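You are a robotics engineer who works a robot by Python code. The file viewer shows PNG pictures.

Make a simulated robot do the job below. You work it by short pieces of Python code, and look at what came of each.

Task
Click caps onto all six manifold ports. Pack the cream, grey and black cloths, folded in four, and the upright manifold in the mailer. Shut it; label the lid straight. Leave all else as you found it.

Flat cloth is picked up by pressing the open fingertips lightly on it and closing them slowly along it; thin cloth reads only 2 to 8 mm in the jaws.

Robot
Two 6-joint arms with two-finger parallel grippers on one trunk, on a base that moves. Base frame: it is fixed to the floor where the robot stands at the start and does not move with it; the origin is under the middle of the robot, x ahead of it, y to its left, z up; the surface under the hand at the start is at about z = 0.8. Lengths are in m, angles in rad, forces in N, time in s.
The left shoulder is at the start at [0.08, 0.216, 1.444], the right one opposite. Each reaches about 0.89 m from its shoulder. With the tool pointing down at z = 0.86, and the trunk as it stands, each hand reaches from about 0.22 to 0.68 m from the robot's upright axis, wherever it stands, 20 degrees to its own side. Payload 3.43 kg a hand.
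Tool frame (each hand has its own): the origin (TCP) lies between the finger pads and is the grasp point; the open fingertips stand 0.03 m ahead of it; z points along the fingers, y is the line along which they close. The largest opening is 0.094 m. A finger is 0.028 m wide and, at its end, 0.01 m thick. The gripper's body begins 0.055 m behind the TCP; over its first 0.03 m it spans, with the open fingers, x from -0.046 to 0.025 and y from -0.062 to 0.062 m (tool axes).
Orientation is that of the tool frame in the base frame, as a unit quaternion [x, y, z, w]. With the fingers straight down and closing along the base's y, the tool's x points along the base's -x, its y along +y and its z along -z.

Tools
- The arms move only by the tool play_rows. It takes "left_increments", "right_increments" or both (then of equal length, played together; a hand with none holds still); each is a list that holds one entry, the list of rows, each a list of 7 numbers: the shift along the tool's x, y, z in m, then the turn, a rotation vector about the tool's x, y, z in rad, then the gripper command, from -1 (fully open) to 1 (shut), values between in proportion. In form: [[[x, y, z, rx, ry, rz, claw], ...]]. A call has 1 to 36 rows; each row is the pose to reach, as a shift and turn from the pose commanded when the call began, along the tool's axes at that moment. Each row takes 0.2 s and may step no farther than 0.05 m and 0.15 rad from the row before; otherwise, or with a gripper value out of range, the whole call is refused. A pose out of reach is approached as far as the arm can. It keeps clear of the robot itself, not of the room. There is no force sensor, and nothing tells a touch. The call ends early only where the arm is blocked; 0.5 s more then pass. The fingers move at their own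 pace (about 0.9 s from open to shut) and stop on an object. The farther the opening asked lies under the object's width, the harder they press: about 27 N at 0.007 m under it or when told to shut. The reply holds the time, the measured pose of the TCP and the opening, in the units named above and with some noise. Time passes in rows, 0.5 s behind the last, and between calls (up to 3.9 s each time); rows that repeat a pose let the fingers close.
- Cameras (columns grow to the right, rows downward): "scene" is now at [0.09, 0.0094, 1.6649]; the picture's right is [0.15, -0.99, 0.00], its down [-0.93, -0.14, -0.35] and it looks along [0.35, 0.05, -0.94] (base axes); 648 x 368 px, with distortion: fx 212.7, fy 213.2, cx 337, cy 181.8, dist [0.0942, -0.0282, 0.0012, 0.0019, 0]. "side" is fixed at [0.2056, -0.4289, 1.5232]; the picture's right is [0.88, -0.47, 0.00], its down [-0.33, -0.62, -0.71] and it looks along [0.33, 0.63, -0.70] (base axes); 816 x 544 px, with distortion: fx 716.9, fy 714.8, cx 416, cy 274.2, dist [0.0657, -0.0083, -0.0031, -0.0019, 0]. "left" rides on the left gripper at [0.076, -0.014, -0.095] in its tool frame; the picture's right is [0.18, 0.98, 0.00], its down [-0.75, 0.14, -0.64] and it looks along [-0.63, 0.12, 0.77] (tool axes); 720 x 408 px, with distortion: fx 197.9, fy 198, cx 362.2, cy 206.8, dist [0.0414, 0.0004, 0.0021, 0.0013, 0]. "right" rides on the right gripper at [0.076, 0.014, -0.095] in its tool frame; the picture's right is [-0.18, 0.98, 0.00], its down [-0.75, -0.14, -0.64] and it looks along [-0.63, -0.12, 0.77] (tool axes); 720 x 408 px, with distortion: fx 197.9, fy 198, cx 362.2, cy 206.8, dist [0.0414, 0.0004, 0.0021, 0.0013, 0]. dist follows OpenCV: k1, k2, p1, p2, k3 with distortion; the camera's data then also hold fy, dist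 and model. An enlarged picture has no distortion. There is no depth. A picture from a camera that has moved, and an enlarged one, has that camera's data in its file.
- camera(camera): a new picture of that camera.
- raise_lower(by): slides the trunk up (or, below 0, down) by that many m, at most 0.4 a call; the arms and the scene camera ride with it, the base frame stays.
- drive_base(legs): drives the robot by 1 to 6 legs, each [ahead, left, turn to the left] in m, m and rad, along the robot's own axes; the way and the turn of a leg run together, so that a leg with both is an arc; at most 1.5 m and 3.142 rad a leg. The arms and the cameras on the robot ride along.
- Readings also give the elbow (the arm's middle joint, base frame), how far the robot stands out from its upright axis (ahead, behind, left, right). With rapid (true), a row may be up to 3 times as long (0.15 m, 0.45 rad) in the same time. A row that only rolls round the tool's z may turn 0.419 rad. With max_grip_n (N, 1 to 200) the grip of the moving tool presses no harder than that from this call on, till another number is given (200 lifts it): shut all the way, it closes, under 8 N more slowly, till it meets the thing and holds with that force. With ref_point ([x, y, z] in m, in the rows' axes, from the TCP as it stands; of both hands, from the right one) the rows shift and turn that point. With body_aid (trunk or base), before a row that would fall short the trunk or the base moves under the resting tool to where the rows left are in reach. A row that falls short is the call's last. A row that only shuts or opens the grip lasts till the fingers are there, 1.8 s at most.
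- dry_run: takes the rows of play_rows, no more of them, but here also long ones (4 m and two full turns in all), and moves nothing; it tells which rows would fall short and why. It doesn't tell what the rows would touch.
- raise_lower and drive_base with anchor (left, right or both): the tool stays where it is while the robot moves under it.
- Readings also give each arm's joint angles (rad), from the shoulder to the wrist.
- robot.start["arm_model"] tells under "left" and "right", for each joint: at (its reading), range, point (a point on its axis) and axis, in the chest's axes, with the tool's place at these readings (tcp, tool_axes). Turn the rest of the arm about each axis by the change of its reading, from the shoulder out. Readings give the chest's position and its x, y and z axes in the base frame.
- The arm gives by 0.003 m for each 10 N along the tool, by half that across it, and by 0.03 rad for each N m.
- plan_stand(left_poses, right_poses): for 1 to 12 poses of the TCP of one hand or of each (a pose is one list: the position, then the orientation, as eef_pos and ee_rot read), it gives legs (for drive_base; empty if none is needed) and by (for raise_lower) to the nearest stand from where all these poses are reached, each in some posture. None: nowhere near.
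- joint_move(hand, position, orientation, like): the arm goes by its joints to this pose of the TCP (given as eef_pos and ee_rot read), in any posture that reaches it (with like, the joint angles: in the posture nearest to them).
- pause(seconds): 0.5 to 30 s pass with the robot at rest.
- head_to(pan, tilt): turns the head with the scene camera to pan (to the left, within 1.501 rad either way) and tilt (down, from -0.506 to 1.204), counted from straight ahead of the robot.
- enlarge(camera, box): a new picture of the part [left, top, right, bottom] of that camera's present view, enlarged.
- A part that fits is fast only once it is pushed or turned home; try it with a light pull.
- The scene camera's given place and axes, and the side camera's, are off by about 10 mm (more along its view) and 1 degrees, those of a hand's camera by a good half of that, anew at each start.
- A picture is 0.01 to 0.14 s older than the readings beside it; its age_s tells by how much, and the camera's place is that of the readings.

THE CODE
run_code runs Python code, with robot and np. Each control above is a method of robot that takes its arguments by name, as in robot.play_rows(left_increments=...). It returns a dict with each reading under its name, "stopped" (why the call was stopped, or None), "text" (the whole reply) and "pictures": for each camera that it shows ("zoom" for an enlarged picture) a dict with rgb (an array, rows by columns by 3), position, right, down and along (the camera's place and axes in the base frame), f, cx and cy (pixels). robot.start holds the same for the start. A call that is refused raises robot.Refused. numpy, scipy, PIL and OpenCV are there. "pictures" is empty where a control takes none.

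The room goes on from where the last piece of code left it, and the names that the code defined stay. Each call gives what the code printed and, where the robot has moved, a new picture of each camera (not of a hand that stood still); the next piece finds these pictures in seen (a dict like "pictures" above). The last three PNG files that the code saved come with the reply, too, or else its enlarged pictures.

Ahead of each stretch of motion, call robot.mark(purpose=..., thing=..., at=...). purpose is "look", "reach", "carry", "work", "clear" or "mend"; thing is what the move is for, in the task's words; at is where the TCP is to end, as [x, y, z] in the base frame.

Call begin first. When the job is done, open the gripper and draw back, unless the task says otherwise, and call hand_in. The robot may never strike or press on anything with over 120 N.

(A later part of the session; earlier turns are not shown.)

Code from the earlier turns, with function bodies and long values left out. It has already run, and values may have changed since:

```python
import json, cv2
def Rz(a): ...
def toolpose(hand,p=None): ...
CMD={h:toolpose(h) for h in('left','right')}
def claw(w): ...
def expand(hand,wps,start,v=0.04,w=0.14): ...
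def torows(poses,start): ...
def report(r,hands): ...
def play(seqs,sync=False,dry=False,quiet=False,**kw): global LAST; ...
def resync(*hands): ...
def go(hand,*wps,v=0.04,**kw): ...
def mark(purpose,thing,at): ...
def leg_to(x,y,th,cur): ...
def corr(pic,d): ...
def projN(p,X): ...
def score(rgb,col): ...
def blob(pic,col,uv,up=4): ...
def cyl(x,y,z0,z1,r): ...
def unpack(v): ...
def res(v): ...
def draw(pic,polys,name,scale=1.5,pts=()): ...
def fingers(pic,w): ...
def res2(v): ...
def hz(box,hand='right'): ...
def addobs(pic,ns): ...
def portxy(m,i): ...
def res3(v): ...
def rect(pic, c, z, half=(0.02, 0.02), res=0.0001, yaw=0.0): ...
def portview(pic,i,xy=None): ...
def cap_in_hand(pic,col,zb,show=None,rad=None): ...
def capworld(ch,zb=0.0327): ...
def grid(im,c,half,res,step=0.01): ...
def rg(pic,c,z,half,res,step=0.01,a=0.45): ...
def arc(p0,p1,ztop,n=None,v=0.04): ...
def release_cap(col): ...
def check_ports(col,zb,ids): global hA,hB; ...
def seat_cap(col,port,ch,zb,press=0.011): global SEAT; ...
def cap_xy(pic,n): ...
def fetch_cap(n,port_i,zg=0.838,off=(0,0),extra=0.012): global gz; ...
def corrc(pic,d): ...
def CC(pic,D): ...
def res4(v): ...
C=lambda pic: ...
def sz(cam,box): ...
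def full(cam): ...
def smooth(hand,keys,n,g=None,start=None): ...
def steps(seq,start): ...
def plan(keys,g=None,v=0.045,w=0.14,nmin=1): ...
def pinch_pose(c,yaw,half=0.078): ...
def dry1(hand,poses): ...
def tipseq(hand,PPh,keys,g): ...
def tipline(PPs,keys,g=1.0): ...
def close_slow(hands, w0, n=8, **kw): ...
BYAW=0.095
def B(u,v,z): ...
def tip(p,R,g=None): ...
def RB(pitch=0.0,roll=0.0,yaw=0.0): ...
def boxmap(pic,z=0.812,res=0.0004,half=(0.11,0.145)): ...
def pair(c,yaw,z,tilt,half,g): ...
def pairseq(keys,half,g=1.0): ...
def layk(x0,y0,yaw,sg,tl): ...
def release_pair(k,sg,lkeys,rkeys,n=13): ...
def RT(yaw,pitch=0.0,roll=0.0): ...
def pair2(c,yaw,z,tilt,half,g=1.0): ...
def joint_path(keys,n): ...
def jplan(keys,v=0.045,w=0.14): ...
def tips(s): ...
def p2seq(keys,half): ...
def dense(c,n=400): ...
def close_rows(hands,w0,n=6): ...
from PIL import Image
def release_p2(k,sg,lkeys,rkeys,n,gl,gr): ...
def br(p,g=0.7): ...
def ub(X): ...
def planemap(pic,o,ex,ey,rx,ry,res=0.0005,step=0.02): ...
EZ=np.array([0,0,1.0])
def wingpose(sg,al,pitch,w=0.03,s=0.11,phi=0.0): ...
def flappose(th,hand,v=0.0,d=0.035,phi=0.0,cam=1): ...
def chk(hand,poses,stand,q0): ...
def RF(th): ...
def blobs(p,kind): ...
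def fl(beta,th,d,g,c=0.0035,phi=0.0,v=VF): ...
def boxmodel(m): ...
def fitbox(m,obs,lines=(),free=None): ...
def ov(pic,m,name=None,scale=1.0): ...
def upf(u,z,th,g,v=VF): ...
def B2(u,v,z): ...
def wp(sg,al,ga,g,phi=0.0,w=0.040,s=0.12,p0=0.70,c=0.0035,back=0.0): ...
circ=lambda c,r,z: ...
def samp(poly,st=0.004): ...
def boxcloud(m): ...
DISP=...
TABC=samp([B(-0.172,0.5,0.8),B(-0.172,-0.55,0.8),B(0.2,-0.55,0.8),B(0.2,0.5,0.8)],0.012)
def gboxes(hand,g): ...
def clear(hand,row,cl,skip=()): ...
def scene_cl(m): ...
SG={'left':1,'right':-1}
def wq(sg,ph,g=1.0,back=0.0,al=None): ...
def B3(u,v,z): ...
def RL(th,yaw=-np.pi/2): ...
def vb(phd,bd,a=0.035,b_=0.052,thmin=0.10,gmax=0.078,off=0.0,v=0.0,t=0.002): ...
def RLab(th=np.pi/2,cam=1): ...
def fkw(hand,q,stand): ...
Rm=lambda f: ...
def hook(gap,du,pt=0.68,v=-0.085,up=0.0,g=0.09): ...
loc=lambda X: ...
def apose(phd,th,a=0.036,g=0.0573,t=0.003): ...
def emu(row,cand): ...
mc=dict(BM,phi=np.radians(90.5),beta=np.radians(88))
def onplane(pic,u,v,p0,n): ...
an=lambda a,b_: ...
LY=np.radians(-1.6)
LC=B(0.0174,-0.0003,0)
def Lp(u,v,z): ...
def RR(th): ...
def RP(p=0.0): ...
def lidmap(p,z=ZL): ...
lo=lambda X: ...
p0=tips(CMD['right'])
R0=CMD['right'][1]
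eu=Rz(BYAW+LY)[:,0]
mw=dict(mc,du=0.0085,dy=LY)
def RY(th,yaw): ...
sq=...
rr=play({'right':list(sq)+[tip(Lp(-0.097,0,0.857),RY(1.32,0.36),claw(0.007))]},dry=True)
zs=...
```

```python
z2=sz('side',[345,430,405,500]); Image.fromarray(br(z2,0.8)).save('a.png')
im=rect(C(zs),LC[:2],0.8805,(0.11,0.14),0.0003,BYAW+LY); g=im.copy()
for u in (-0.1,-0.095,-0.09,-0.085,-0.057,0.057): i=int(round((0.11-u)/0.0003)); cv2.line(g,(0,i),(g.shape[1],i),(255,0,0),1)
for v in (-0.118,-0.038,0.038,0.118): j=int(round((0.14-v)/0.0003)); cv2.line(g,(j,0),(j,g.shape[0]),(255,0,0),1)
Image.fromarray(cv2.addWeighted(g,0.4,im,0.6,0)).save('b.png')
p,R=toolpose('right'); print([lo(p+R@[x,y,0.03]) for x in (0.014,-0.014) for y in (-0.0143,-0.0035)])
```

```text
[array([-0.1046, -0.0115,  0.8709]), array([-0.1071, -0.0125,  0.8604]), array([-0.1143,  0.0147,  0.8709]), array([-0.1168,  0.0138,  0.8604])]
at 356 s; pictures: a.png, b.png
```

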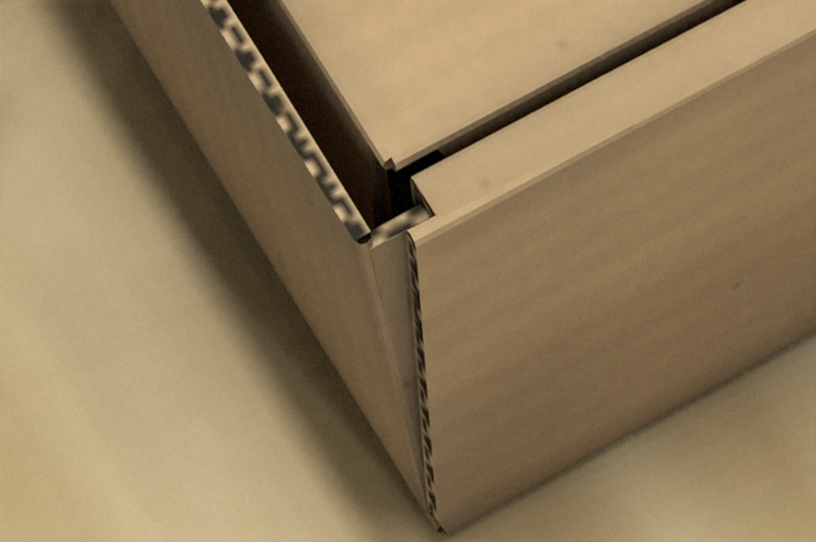

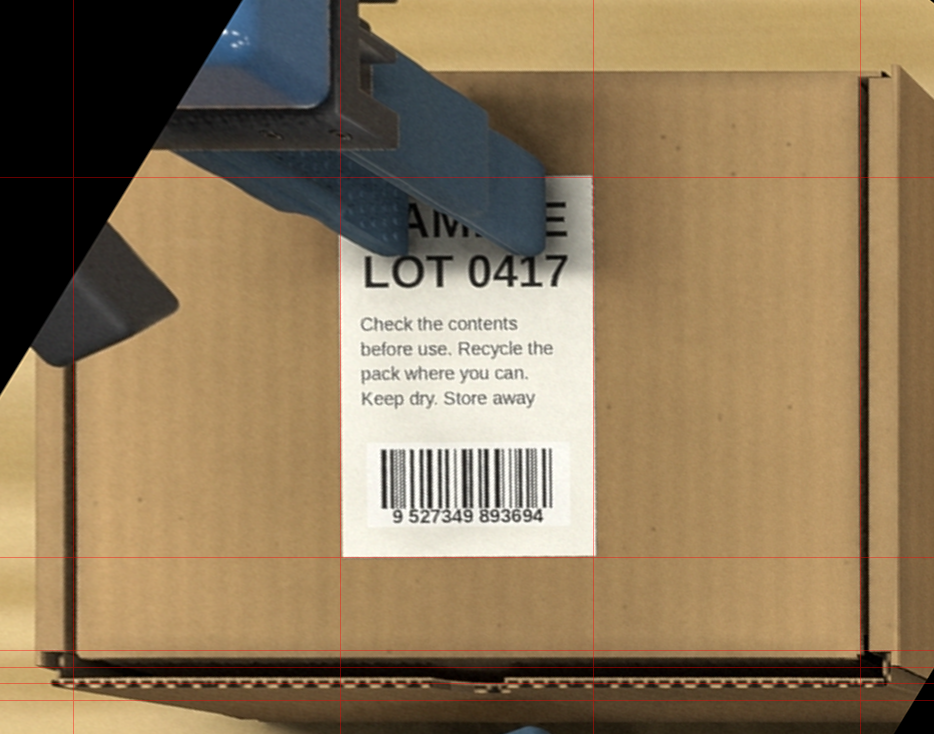

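```python
p0=tips(CMD['right']); R0=CMD['right'][1]
sq={'right':[tip(p0+a*eu-0.001*EZ,R0,claw(0.007)) for a in (0.005,0.009,0.012,0.0145,0.0162)],'left':[tip(Lp(0.044,0,z),RP(),claw(0.03)) for z in (0.8784,0.878,0.878,0.878,0.878)]}
mark('work','mailer front wall',sq['right'][-1][0]); r=play(sq)
zs=sz('side',[280,270,500,470]); z2=sz('side',[345,430,405,500])
```

```text
right at [0.2995 0.0422 0.8642] err mm [-2.2 -0.1  0.7] rot err [-0.0003 -0.0038 -0.0012] w 0.0067 q [-0.899, 0.072, 0.0, 1.047, -1.824, -0.571, 0.454]
left at [0.4694 0.0644 0.9106] err mm [0.7 0.7 2.6] rot err [-0.0008 -0.0048  0.0023] w 0.0304 q [-0.176, 0.719, 0.0, 0.712, 0.002, -1.426, 0.15]
t 357.7 stopped None chest [-0.1644, -0.1107, 1.4445] base [-0.1649, -0.1094, 0.096]
at 358 s; pictures: scene, right, side, 896_zoom.png, 897_zoom.png
```

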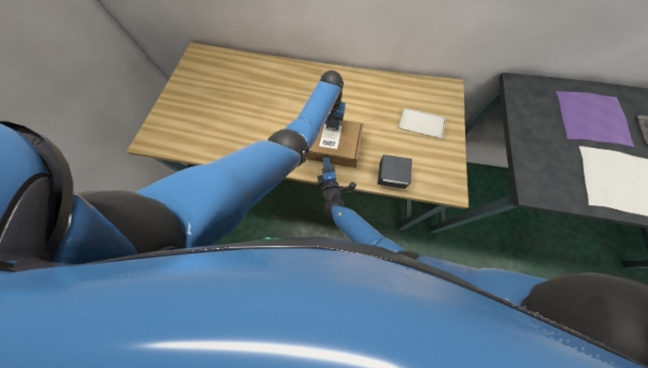

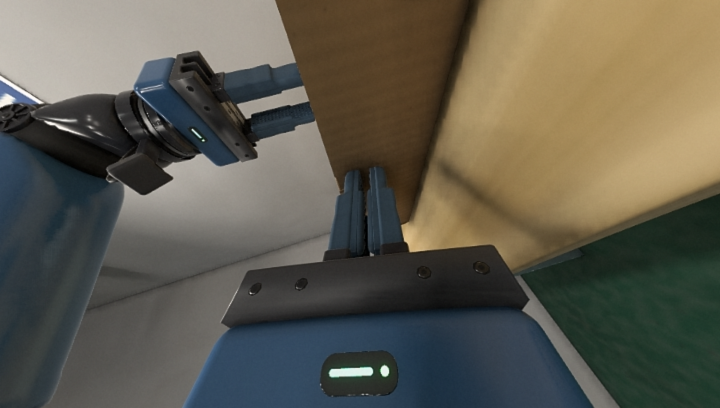

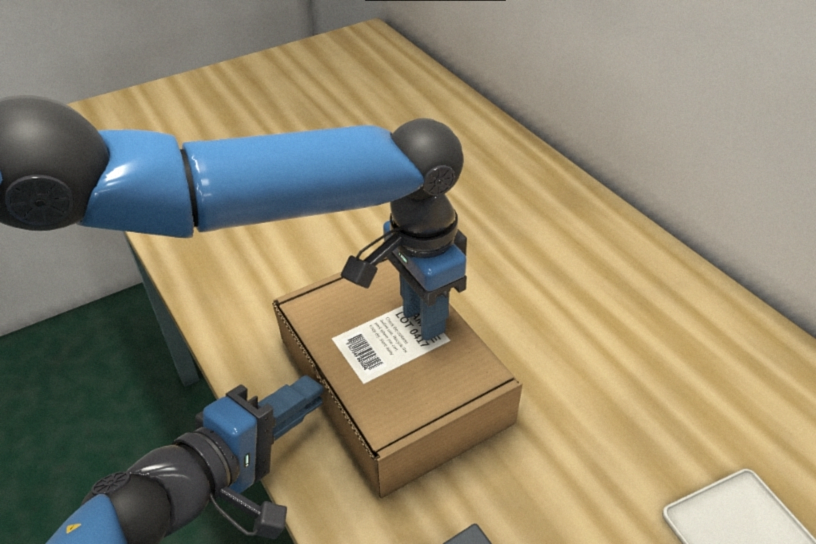

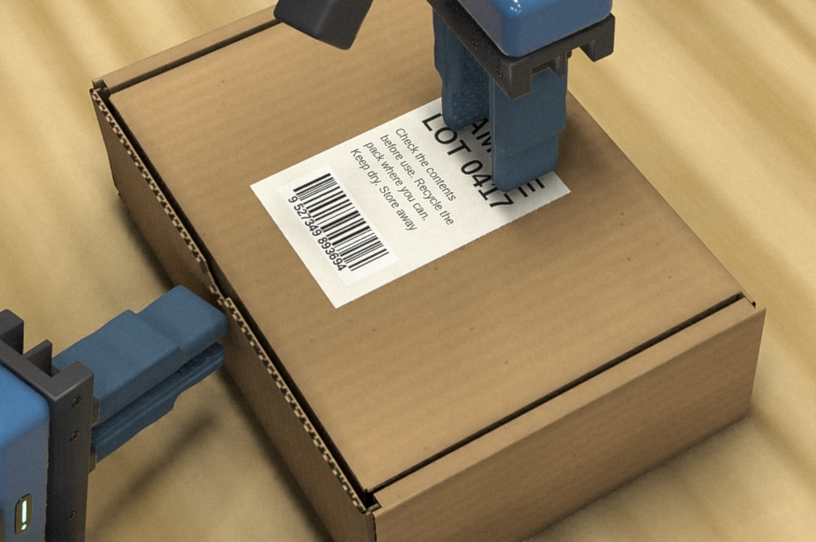

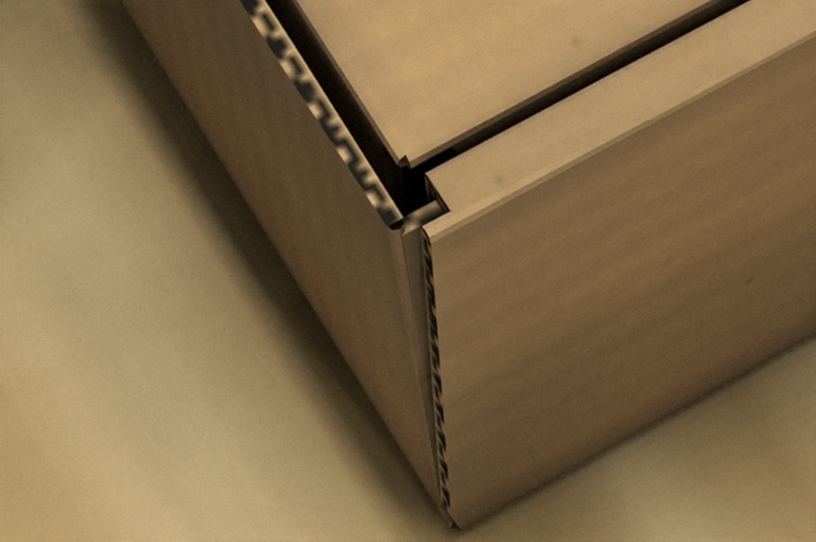

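```python
us=[0.040,0.031,0.019,0.006,-0.007,-0.020,-0.032,-0.041,-0.044]; zz=np.interp(us,[-0.044,0.044],[0.8775,0.8785])
p1=tips(CMD['right'])
sq={'left':[tip(Lp(u,0,z),RP(),claw(0.03)) for u,z in zip(us,zz)],'right':[tip(p1+a*eu,R0,claw(0.007)) for a in (0.0,0.0005,0.001,0.0015,0.002,0.002,0.002,0.002,0.002)]}
rr=play({h:list(sq[h]) for h in sq},dry=True)
if 'every row is in reach' in rr['text']:
    mark('work','label',sq['left'][-1][0]); r=play(sq)
    zs=sz('side',[280,270,500,470]); z2=sz('side',[345,430,405,500])
```

```text
dry 9 every row is in reach
left at [0.3808 0.0577 0.9088] err mm [-0.1 -0.1  1.3] rot err [-0.003  -0.0022  0.0013] w 0.0304 q [-0.204, 0.379, 0.0, 1.285, 0.003, -1.662, 0.178]
right at [0.303  0.0429 0.8636] err mm [-0.7  0.4  0.2] rot err [ 0.0006 -0.0018 -0.0016] w 0.0065 q [-0.892, 0.079, 0.0, 1.038, -1.831, -0.565, 0.459]
t 359.8 stopped None chest [-0.1634, -0.1104, 1.4445] base [-0.1649, -0.1094, 0.096]
at 360 s; pictures: scene, right, left, side, 903_zoom.png, 904_zoom.png
```

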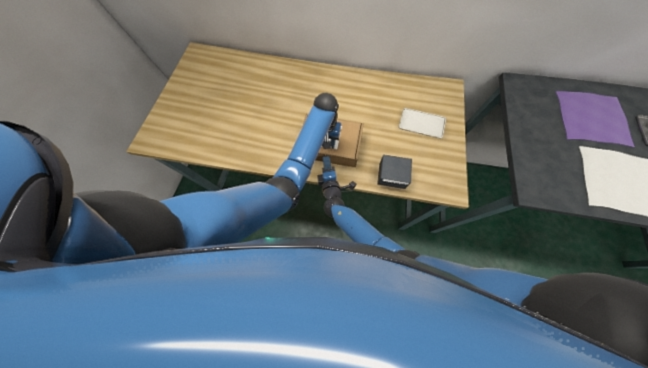

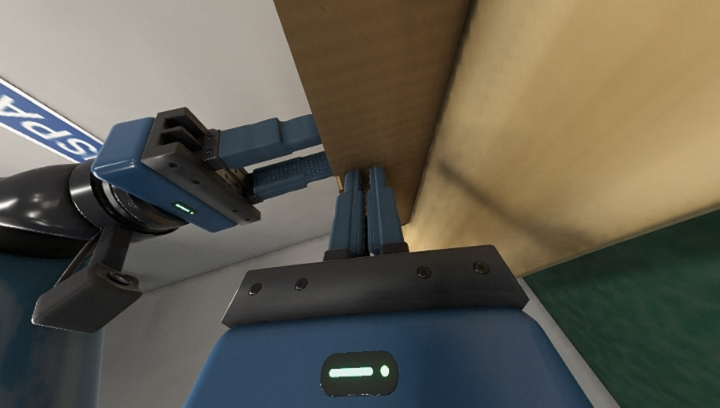

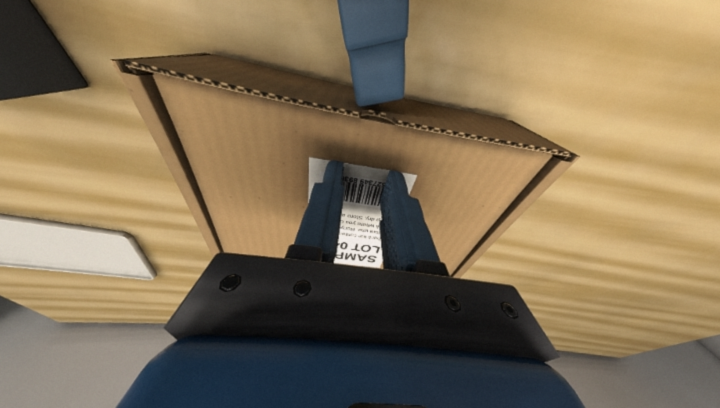

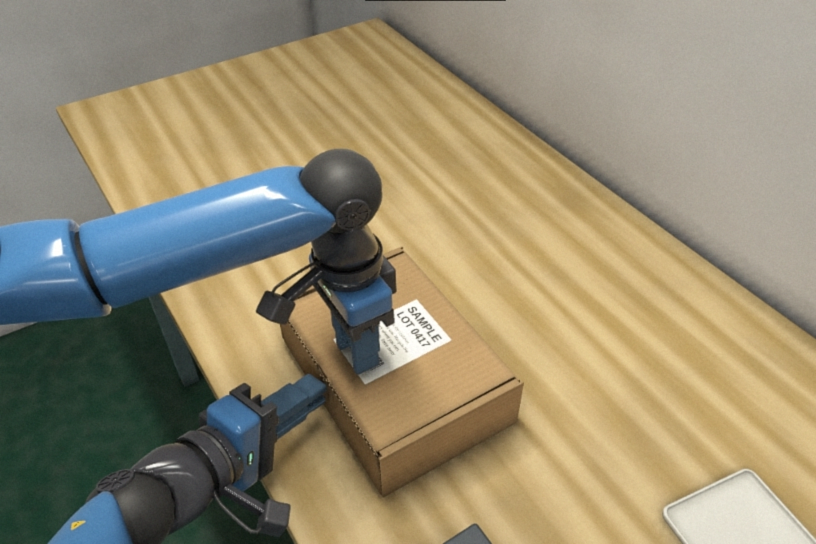

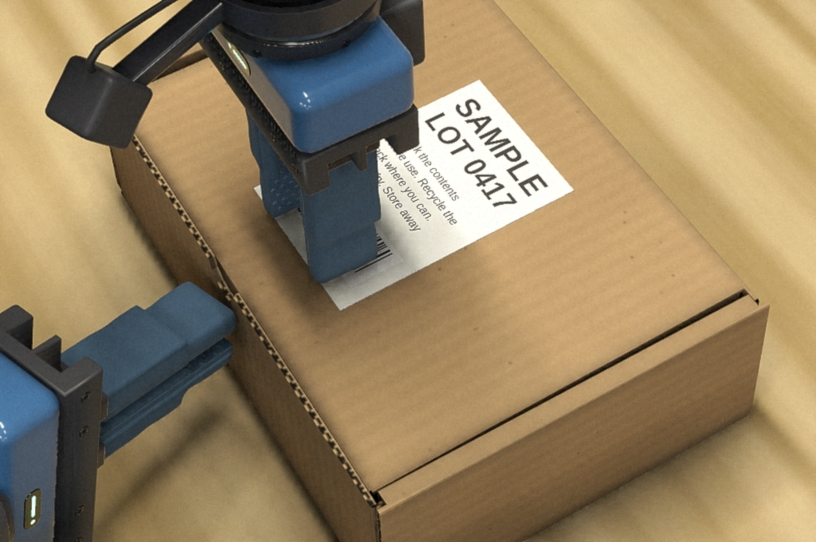

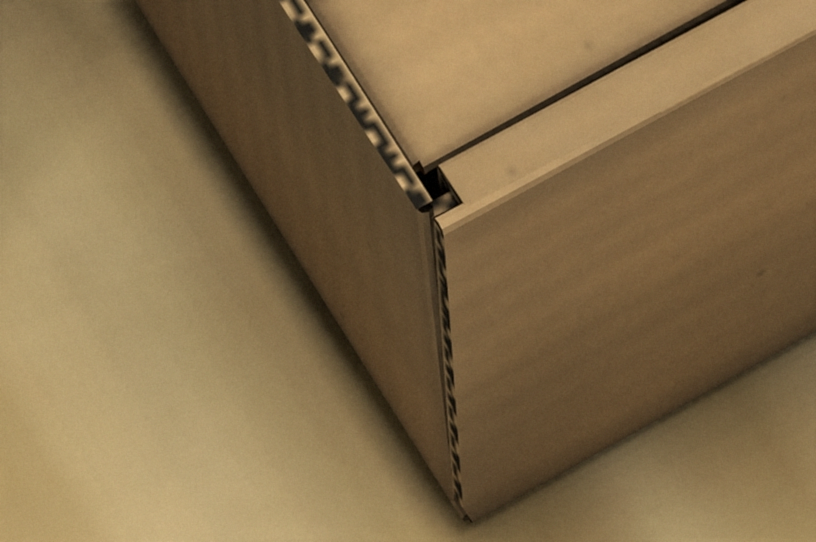

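```python
pl=tips(CMD['left']); pr=tips(CMD['right'])
keysL=[tip(pl+0.03*EZ,RP()),tip(Lp(-0.09,0.07,0.95),RP(0.08)),tip(Lp(-0.17,0.17,0.975),RP(0.2))]
keysR=[tip(pr-0.02*R0[:,2],R0),tip(Lp(-0.155,-0.05,0.895),RY(1.25,0.33)),tip(Lp(-0.20,-0.13,0.97),RY(1.05,0.2))]
sq=plan({'left':keysL,'right':keysR},v=0.035)
n=len(sq['left'])
for h,w0 in (('left',0.03),('right',0.007)):
    sq[h]=[(p,R,claw(w0 if i<2 else min(0.094,w0+(0.094-w0)*(i-1)/(n-4)))) for i,(p,R,g) in enumerate(sq[h])]
for h in SG: print(h,[clear(h,r_,dict(boxcloud(dict(mc,du=0.018,dy=LY)),table=TABC,disp=DISP)) for r_ in sq[h]])
rr=play({h:list(sq[h]) for h in sq},dry=True)
if 'every row is in reach' in rr['text']:
    mark('clear','mailer',sq['right'][-1][0]); r=play(sq)
    zs=sz('side',[250,230,550,510]); zc=sz('scene',[285,95,460,200])
```

```text
left [(17.0, ('lid', 'f+')), (37.0, ('lid', 'f+')), (50.8, ('lid', 'f+')), (60.3, ('walls', 'f+')), (69.2, ('walls', 'f+')), (77.4, ('walls', 'f+')), (85.8, ('walls', 'f-')), (95.3, ('walls', 'f-')), (105.7, ('walls', 'f-')), (114.9, ('walls', 'f-')), (119.8, ('walls', 'f-'))]
right [(10.3, ('walls', 'f-')), (26.0, ('walls', 'f-')), (40.8, ('walls', 'f-')), (55.9, ('walls', 'f-')), (67.7, ('table', 'f+')), (74.1, ('table', 'f+')), (81.5, ('table', 'f+')), (91.2, ('table', 'f+')), (103.2, ('table', 'f+')), (118.2, ('table', 'f+')), (126.3, ('table', 'f+'))]
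dry 11 every row is in reach
left at [0.2381 0.219  1.0052] err mm [0.3 0.5 0.8] rot err [-0.0001 -0.0017 -0.0042] w 0.0937 q [0.241, -0.031, 0.0, 2.122, 0.058, -1.895, -0.248]
right at [ 0.2092 -0.0886  0.9852] err mm [0.4 0.5 0.3] rot err [ 0.0013 -0.001   0.0024] w 0.0941 q [-0.974, -0.415, 0.0, 2.066, -0.855, -0.974, -0.522]
t 362.6 stopped None chest [-0.1628, -0.1103, 1.4445] base [-0.1649, -0.1094, 0.096]
at 363 s; pictures: scene, right, left, side, 910_zoom.png, 911_zoom.png
```

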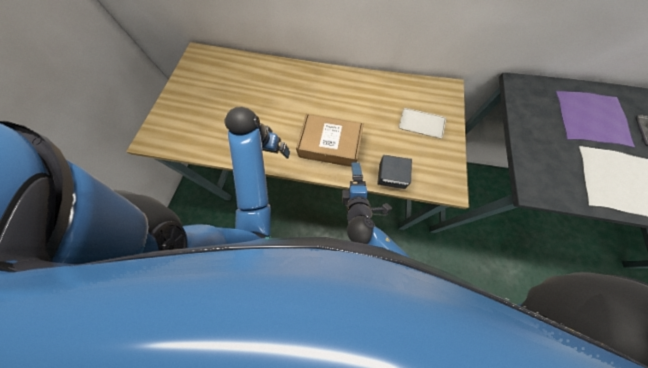

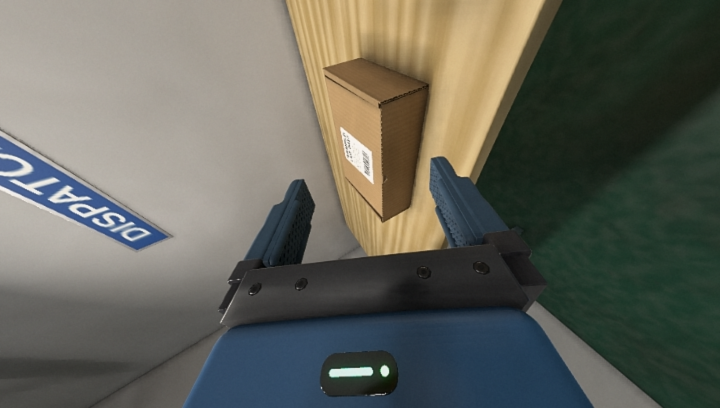

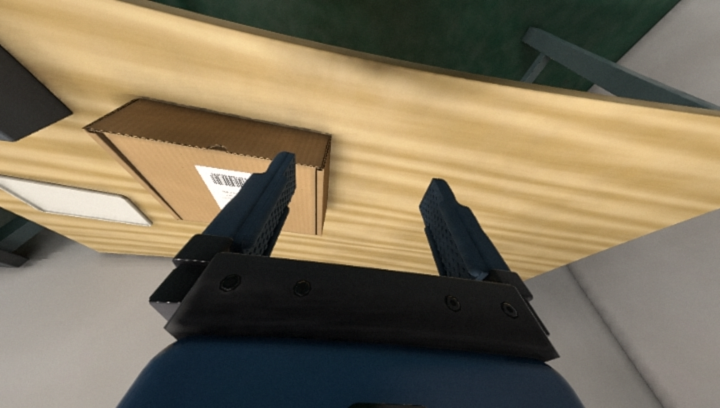

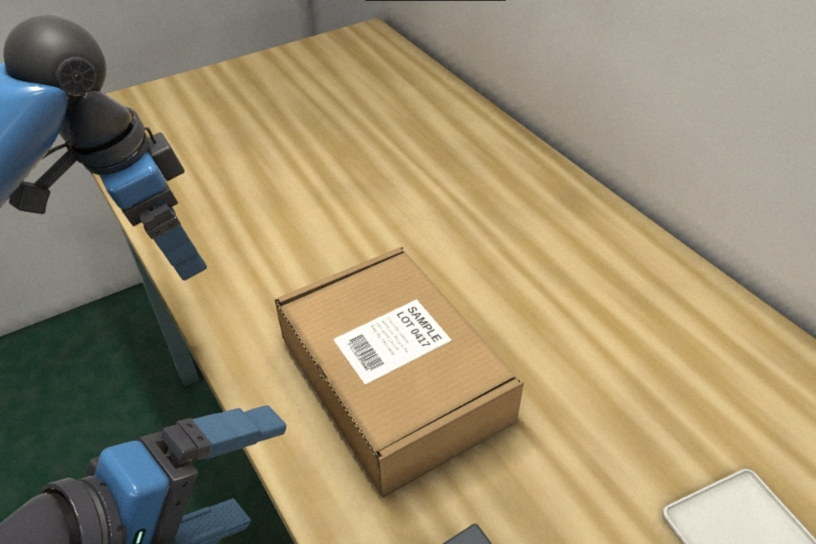

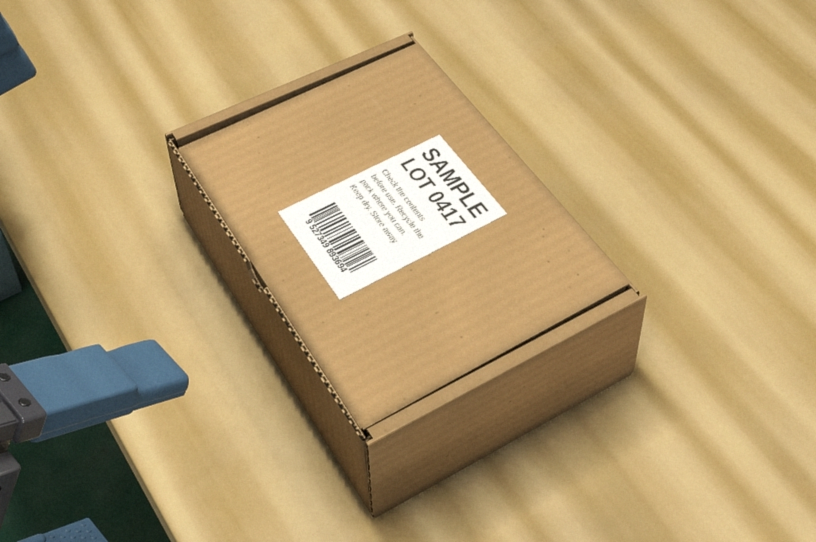

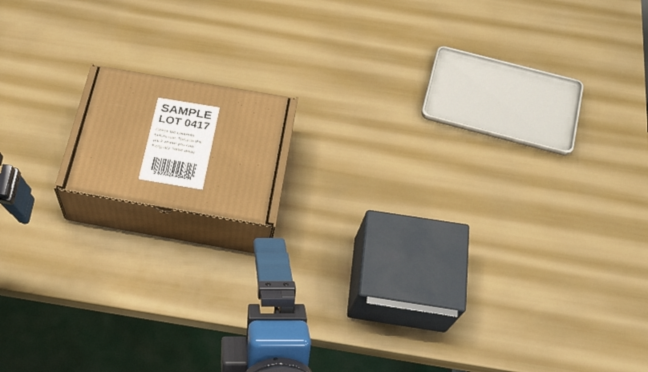

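```python
za=sz('side',[345,430,405,500])
r=robot.pause(seconds=3)
zb=sz('side',[345,430,405,500]); zs=sz('side',[250,230,550,510]); zr=hz([315,50,440,230]); zc=sz('scene',[290,105,375,180])
Image.fromarray(np.hstack([br(za,0.8)[50:400,250:650],br(zb,0.8)[50:400,250:650]])).save('a.png')
im=rect(C(zs),LC[:2],0.879,(0.11,0.14),0.0003,BYAW+LY); Image.fromarray(im).save('b.png'); Image.fromarray(zr['rgb']).save('c.png')
gry=im.astype(int).min(2); m=(gry>190).astype(np.uint8); m=cv2.morphologyEx(m,cv2.MORPH_CLOSE,np.ones((15,15),np.uint8))
cn=max(cv2.findContours(m,cv2.RETR_EXTERNAL,cv2.CHAIN_APPROX_NONE)[0],key=cv2.contourArea); (cx,cy),(w_,h_),a_=cv2.minAreaRect(cn); print('label',cx,cy,w_*0.0003,h_*0.0003,a_)
G=im.astype(float).mean(2)
for x0,x1 in ((50,90),(850,890)):
    ys=np.arange(110,620,10); xs=[x0+np.argmin(cv2.blur(G,(3,7))[y,x0:x1]) for y in ys]; print('side gap slope deg',np.degrees(np.arctan(np.polyfit(ys,xs,1)[0])),np.mean(xs))
```

```text
label 466.5894775390625 355.98309326171875 0.11617924804687499 0.07621593933105468 88.35165405273438
side gap slope deg 1.7525485270311474 71.33333333333333
side gap slope deg 0.632042734511002 862.0784313725491
at 366 s; pictures: scene, side, a.png, b.png, c.png
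```

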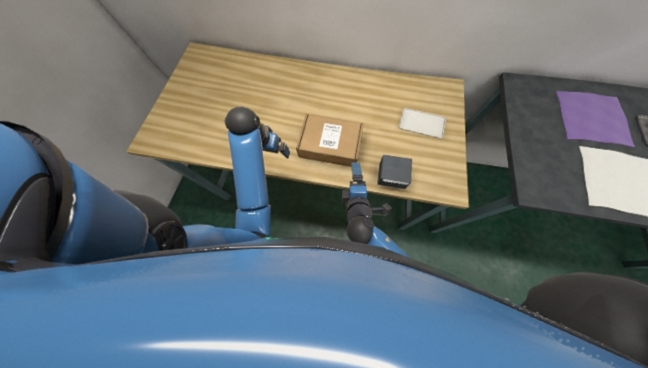

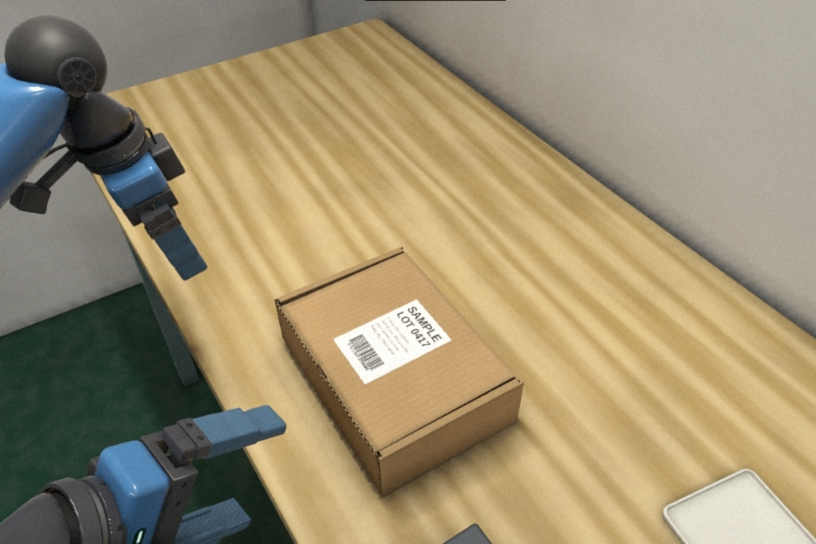

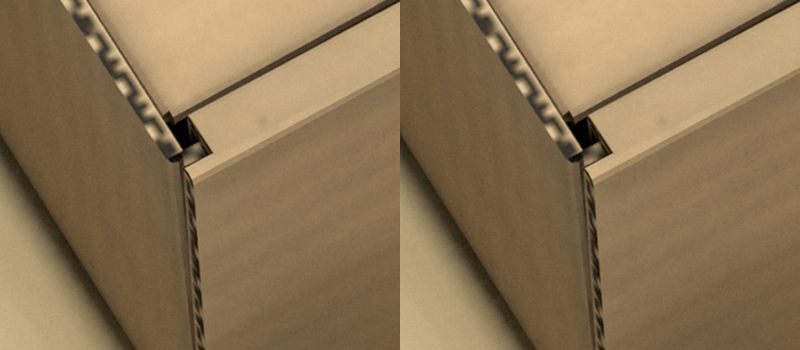

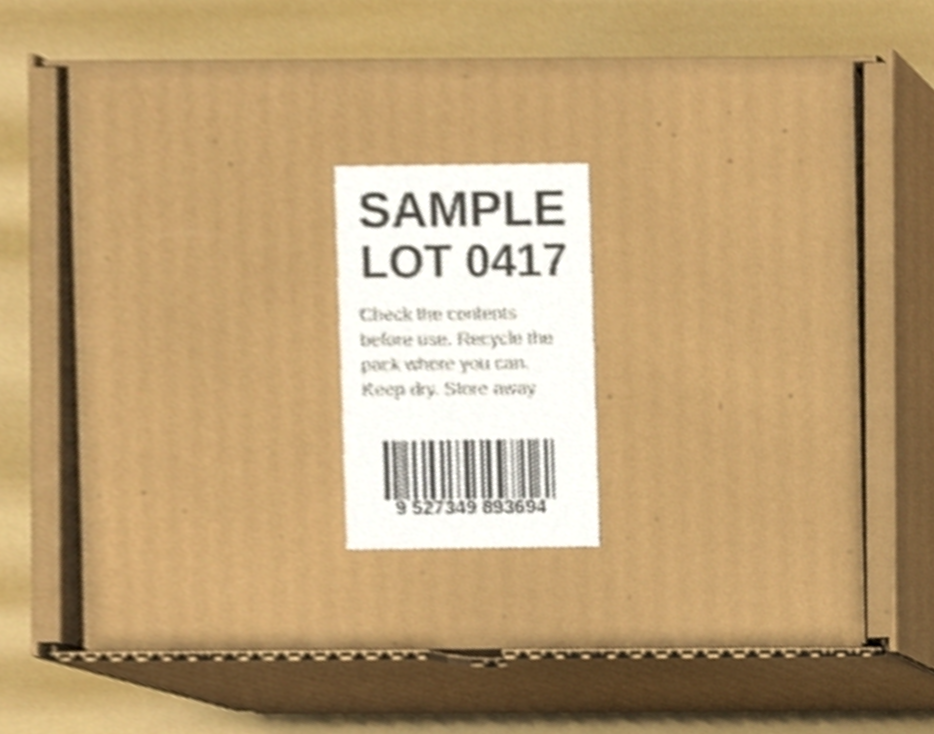

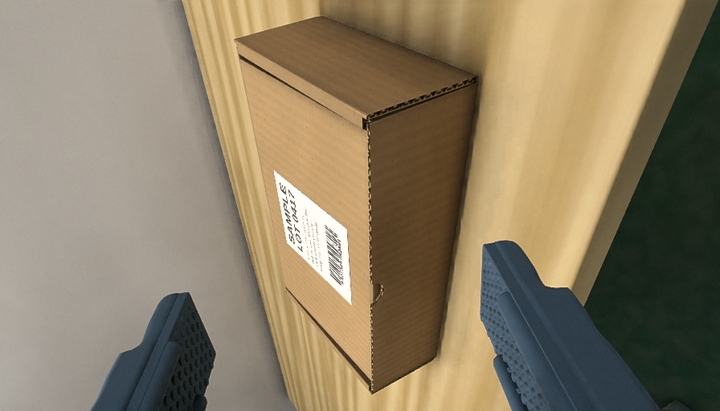

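Request:
hand_in()

```text
Handed in.
```

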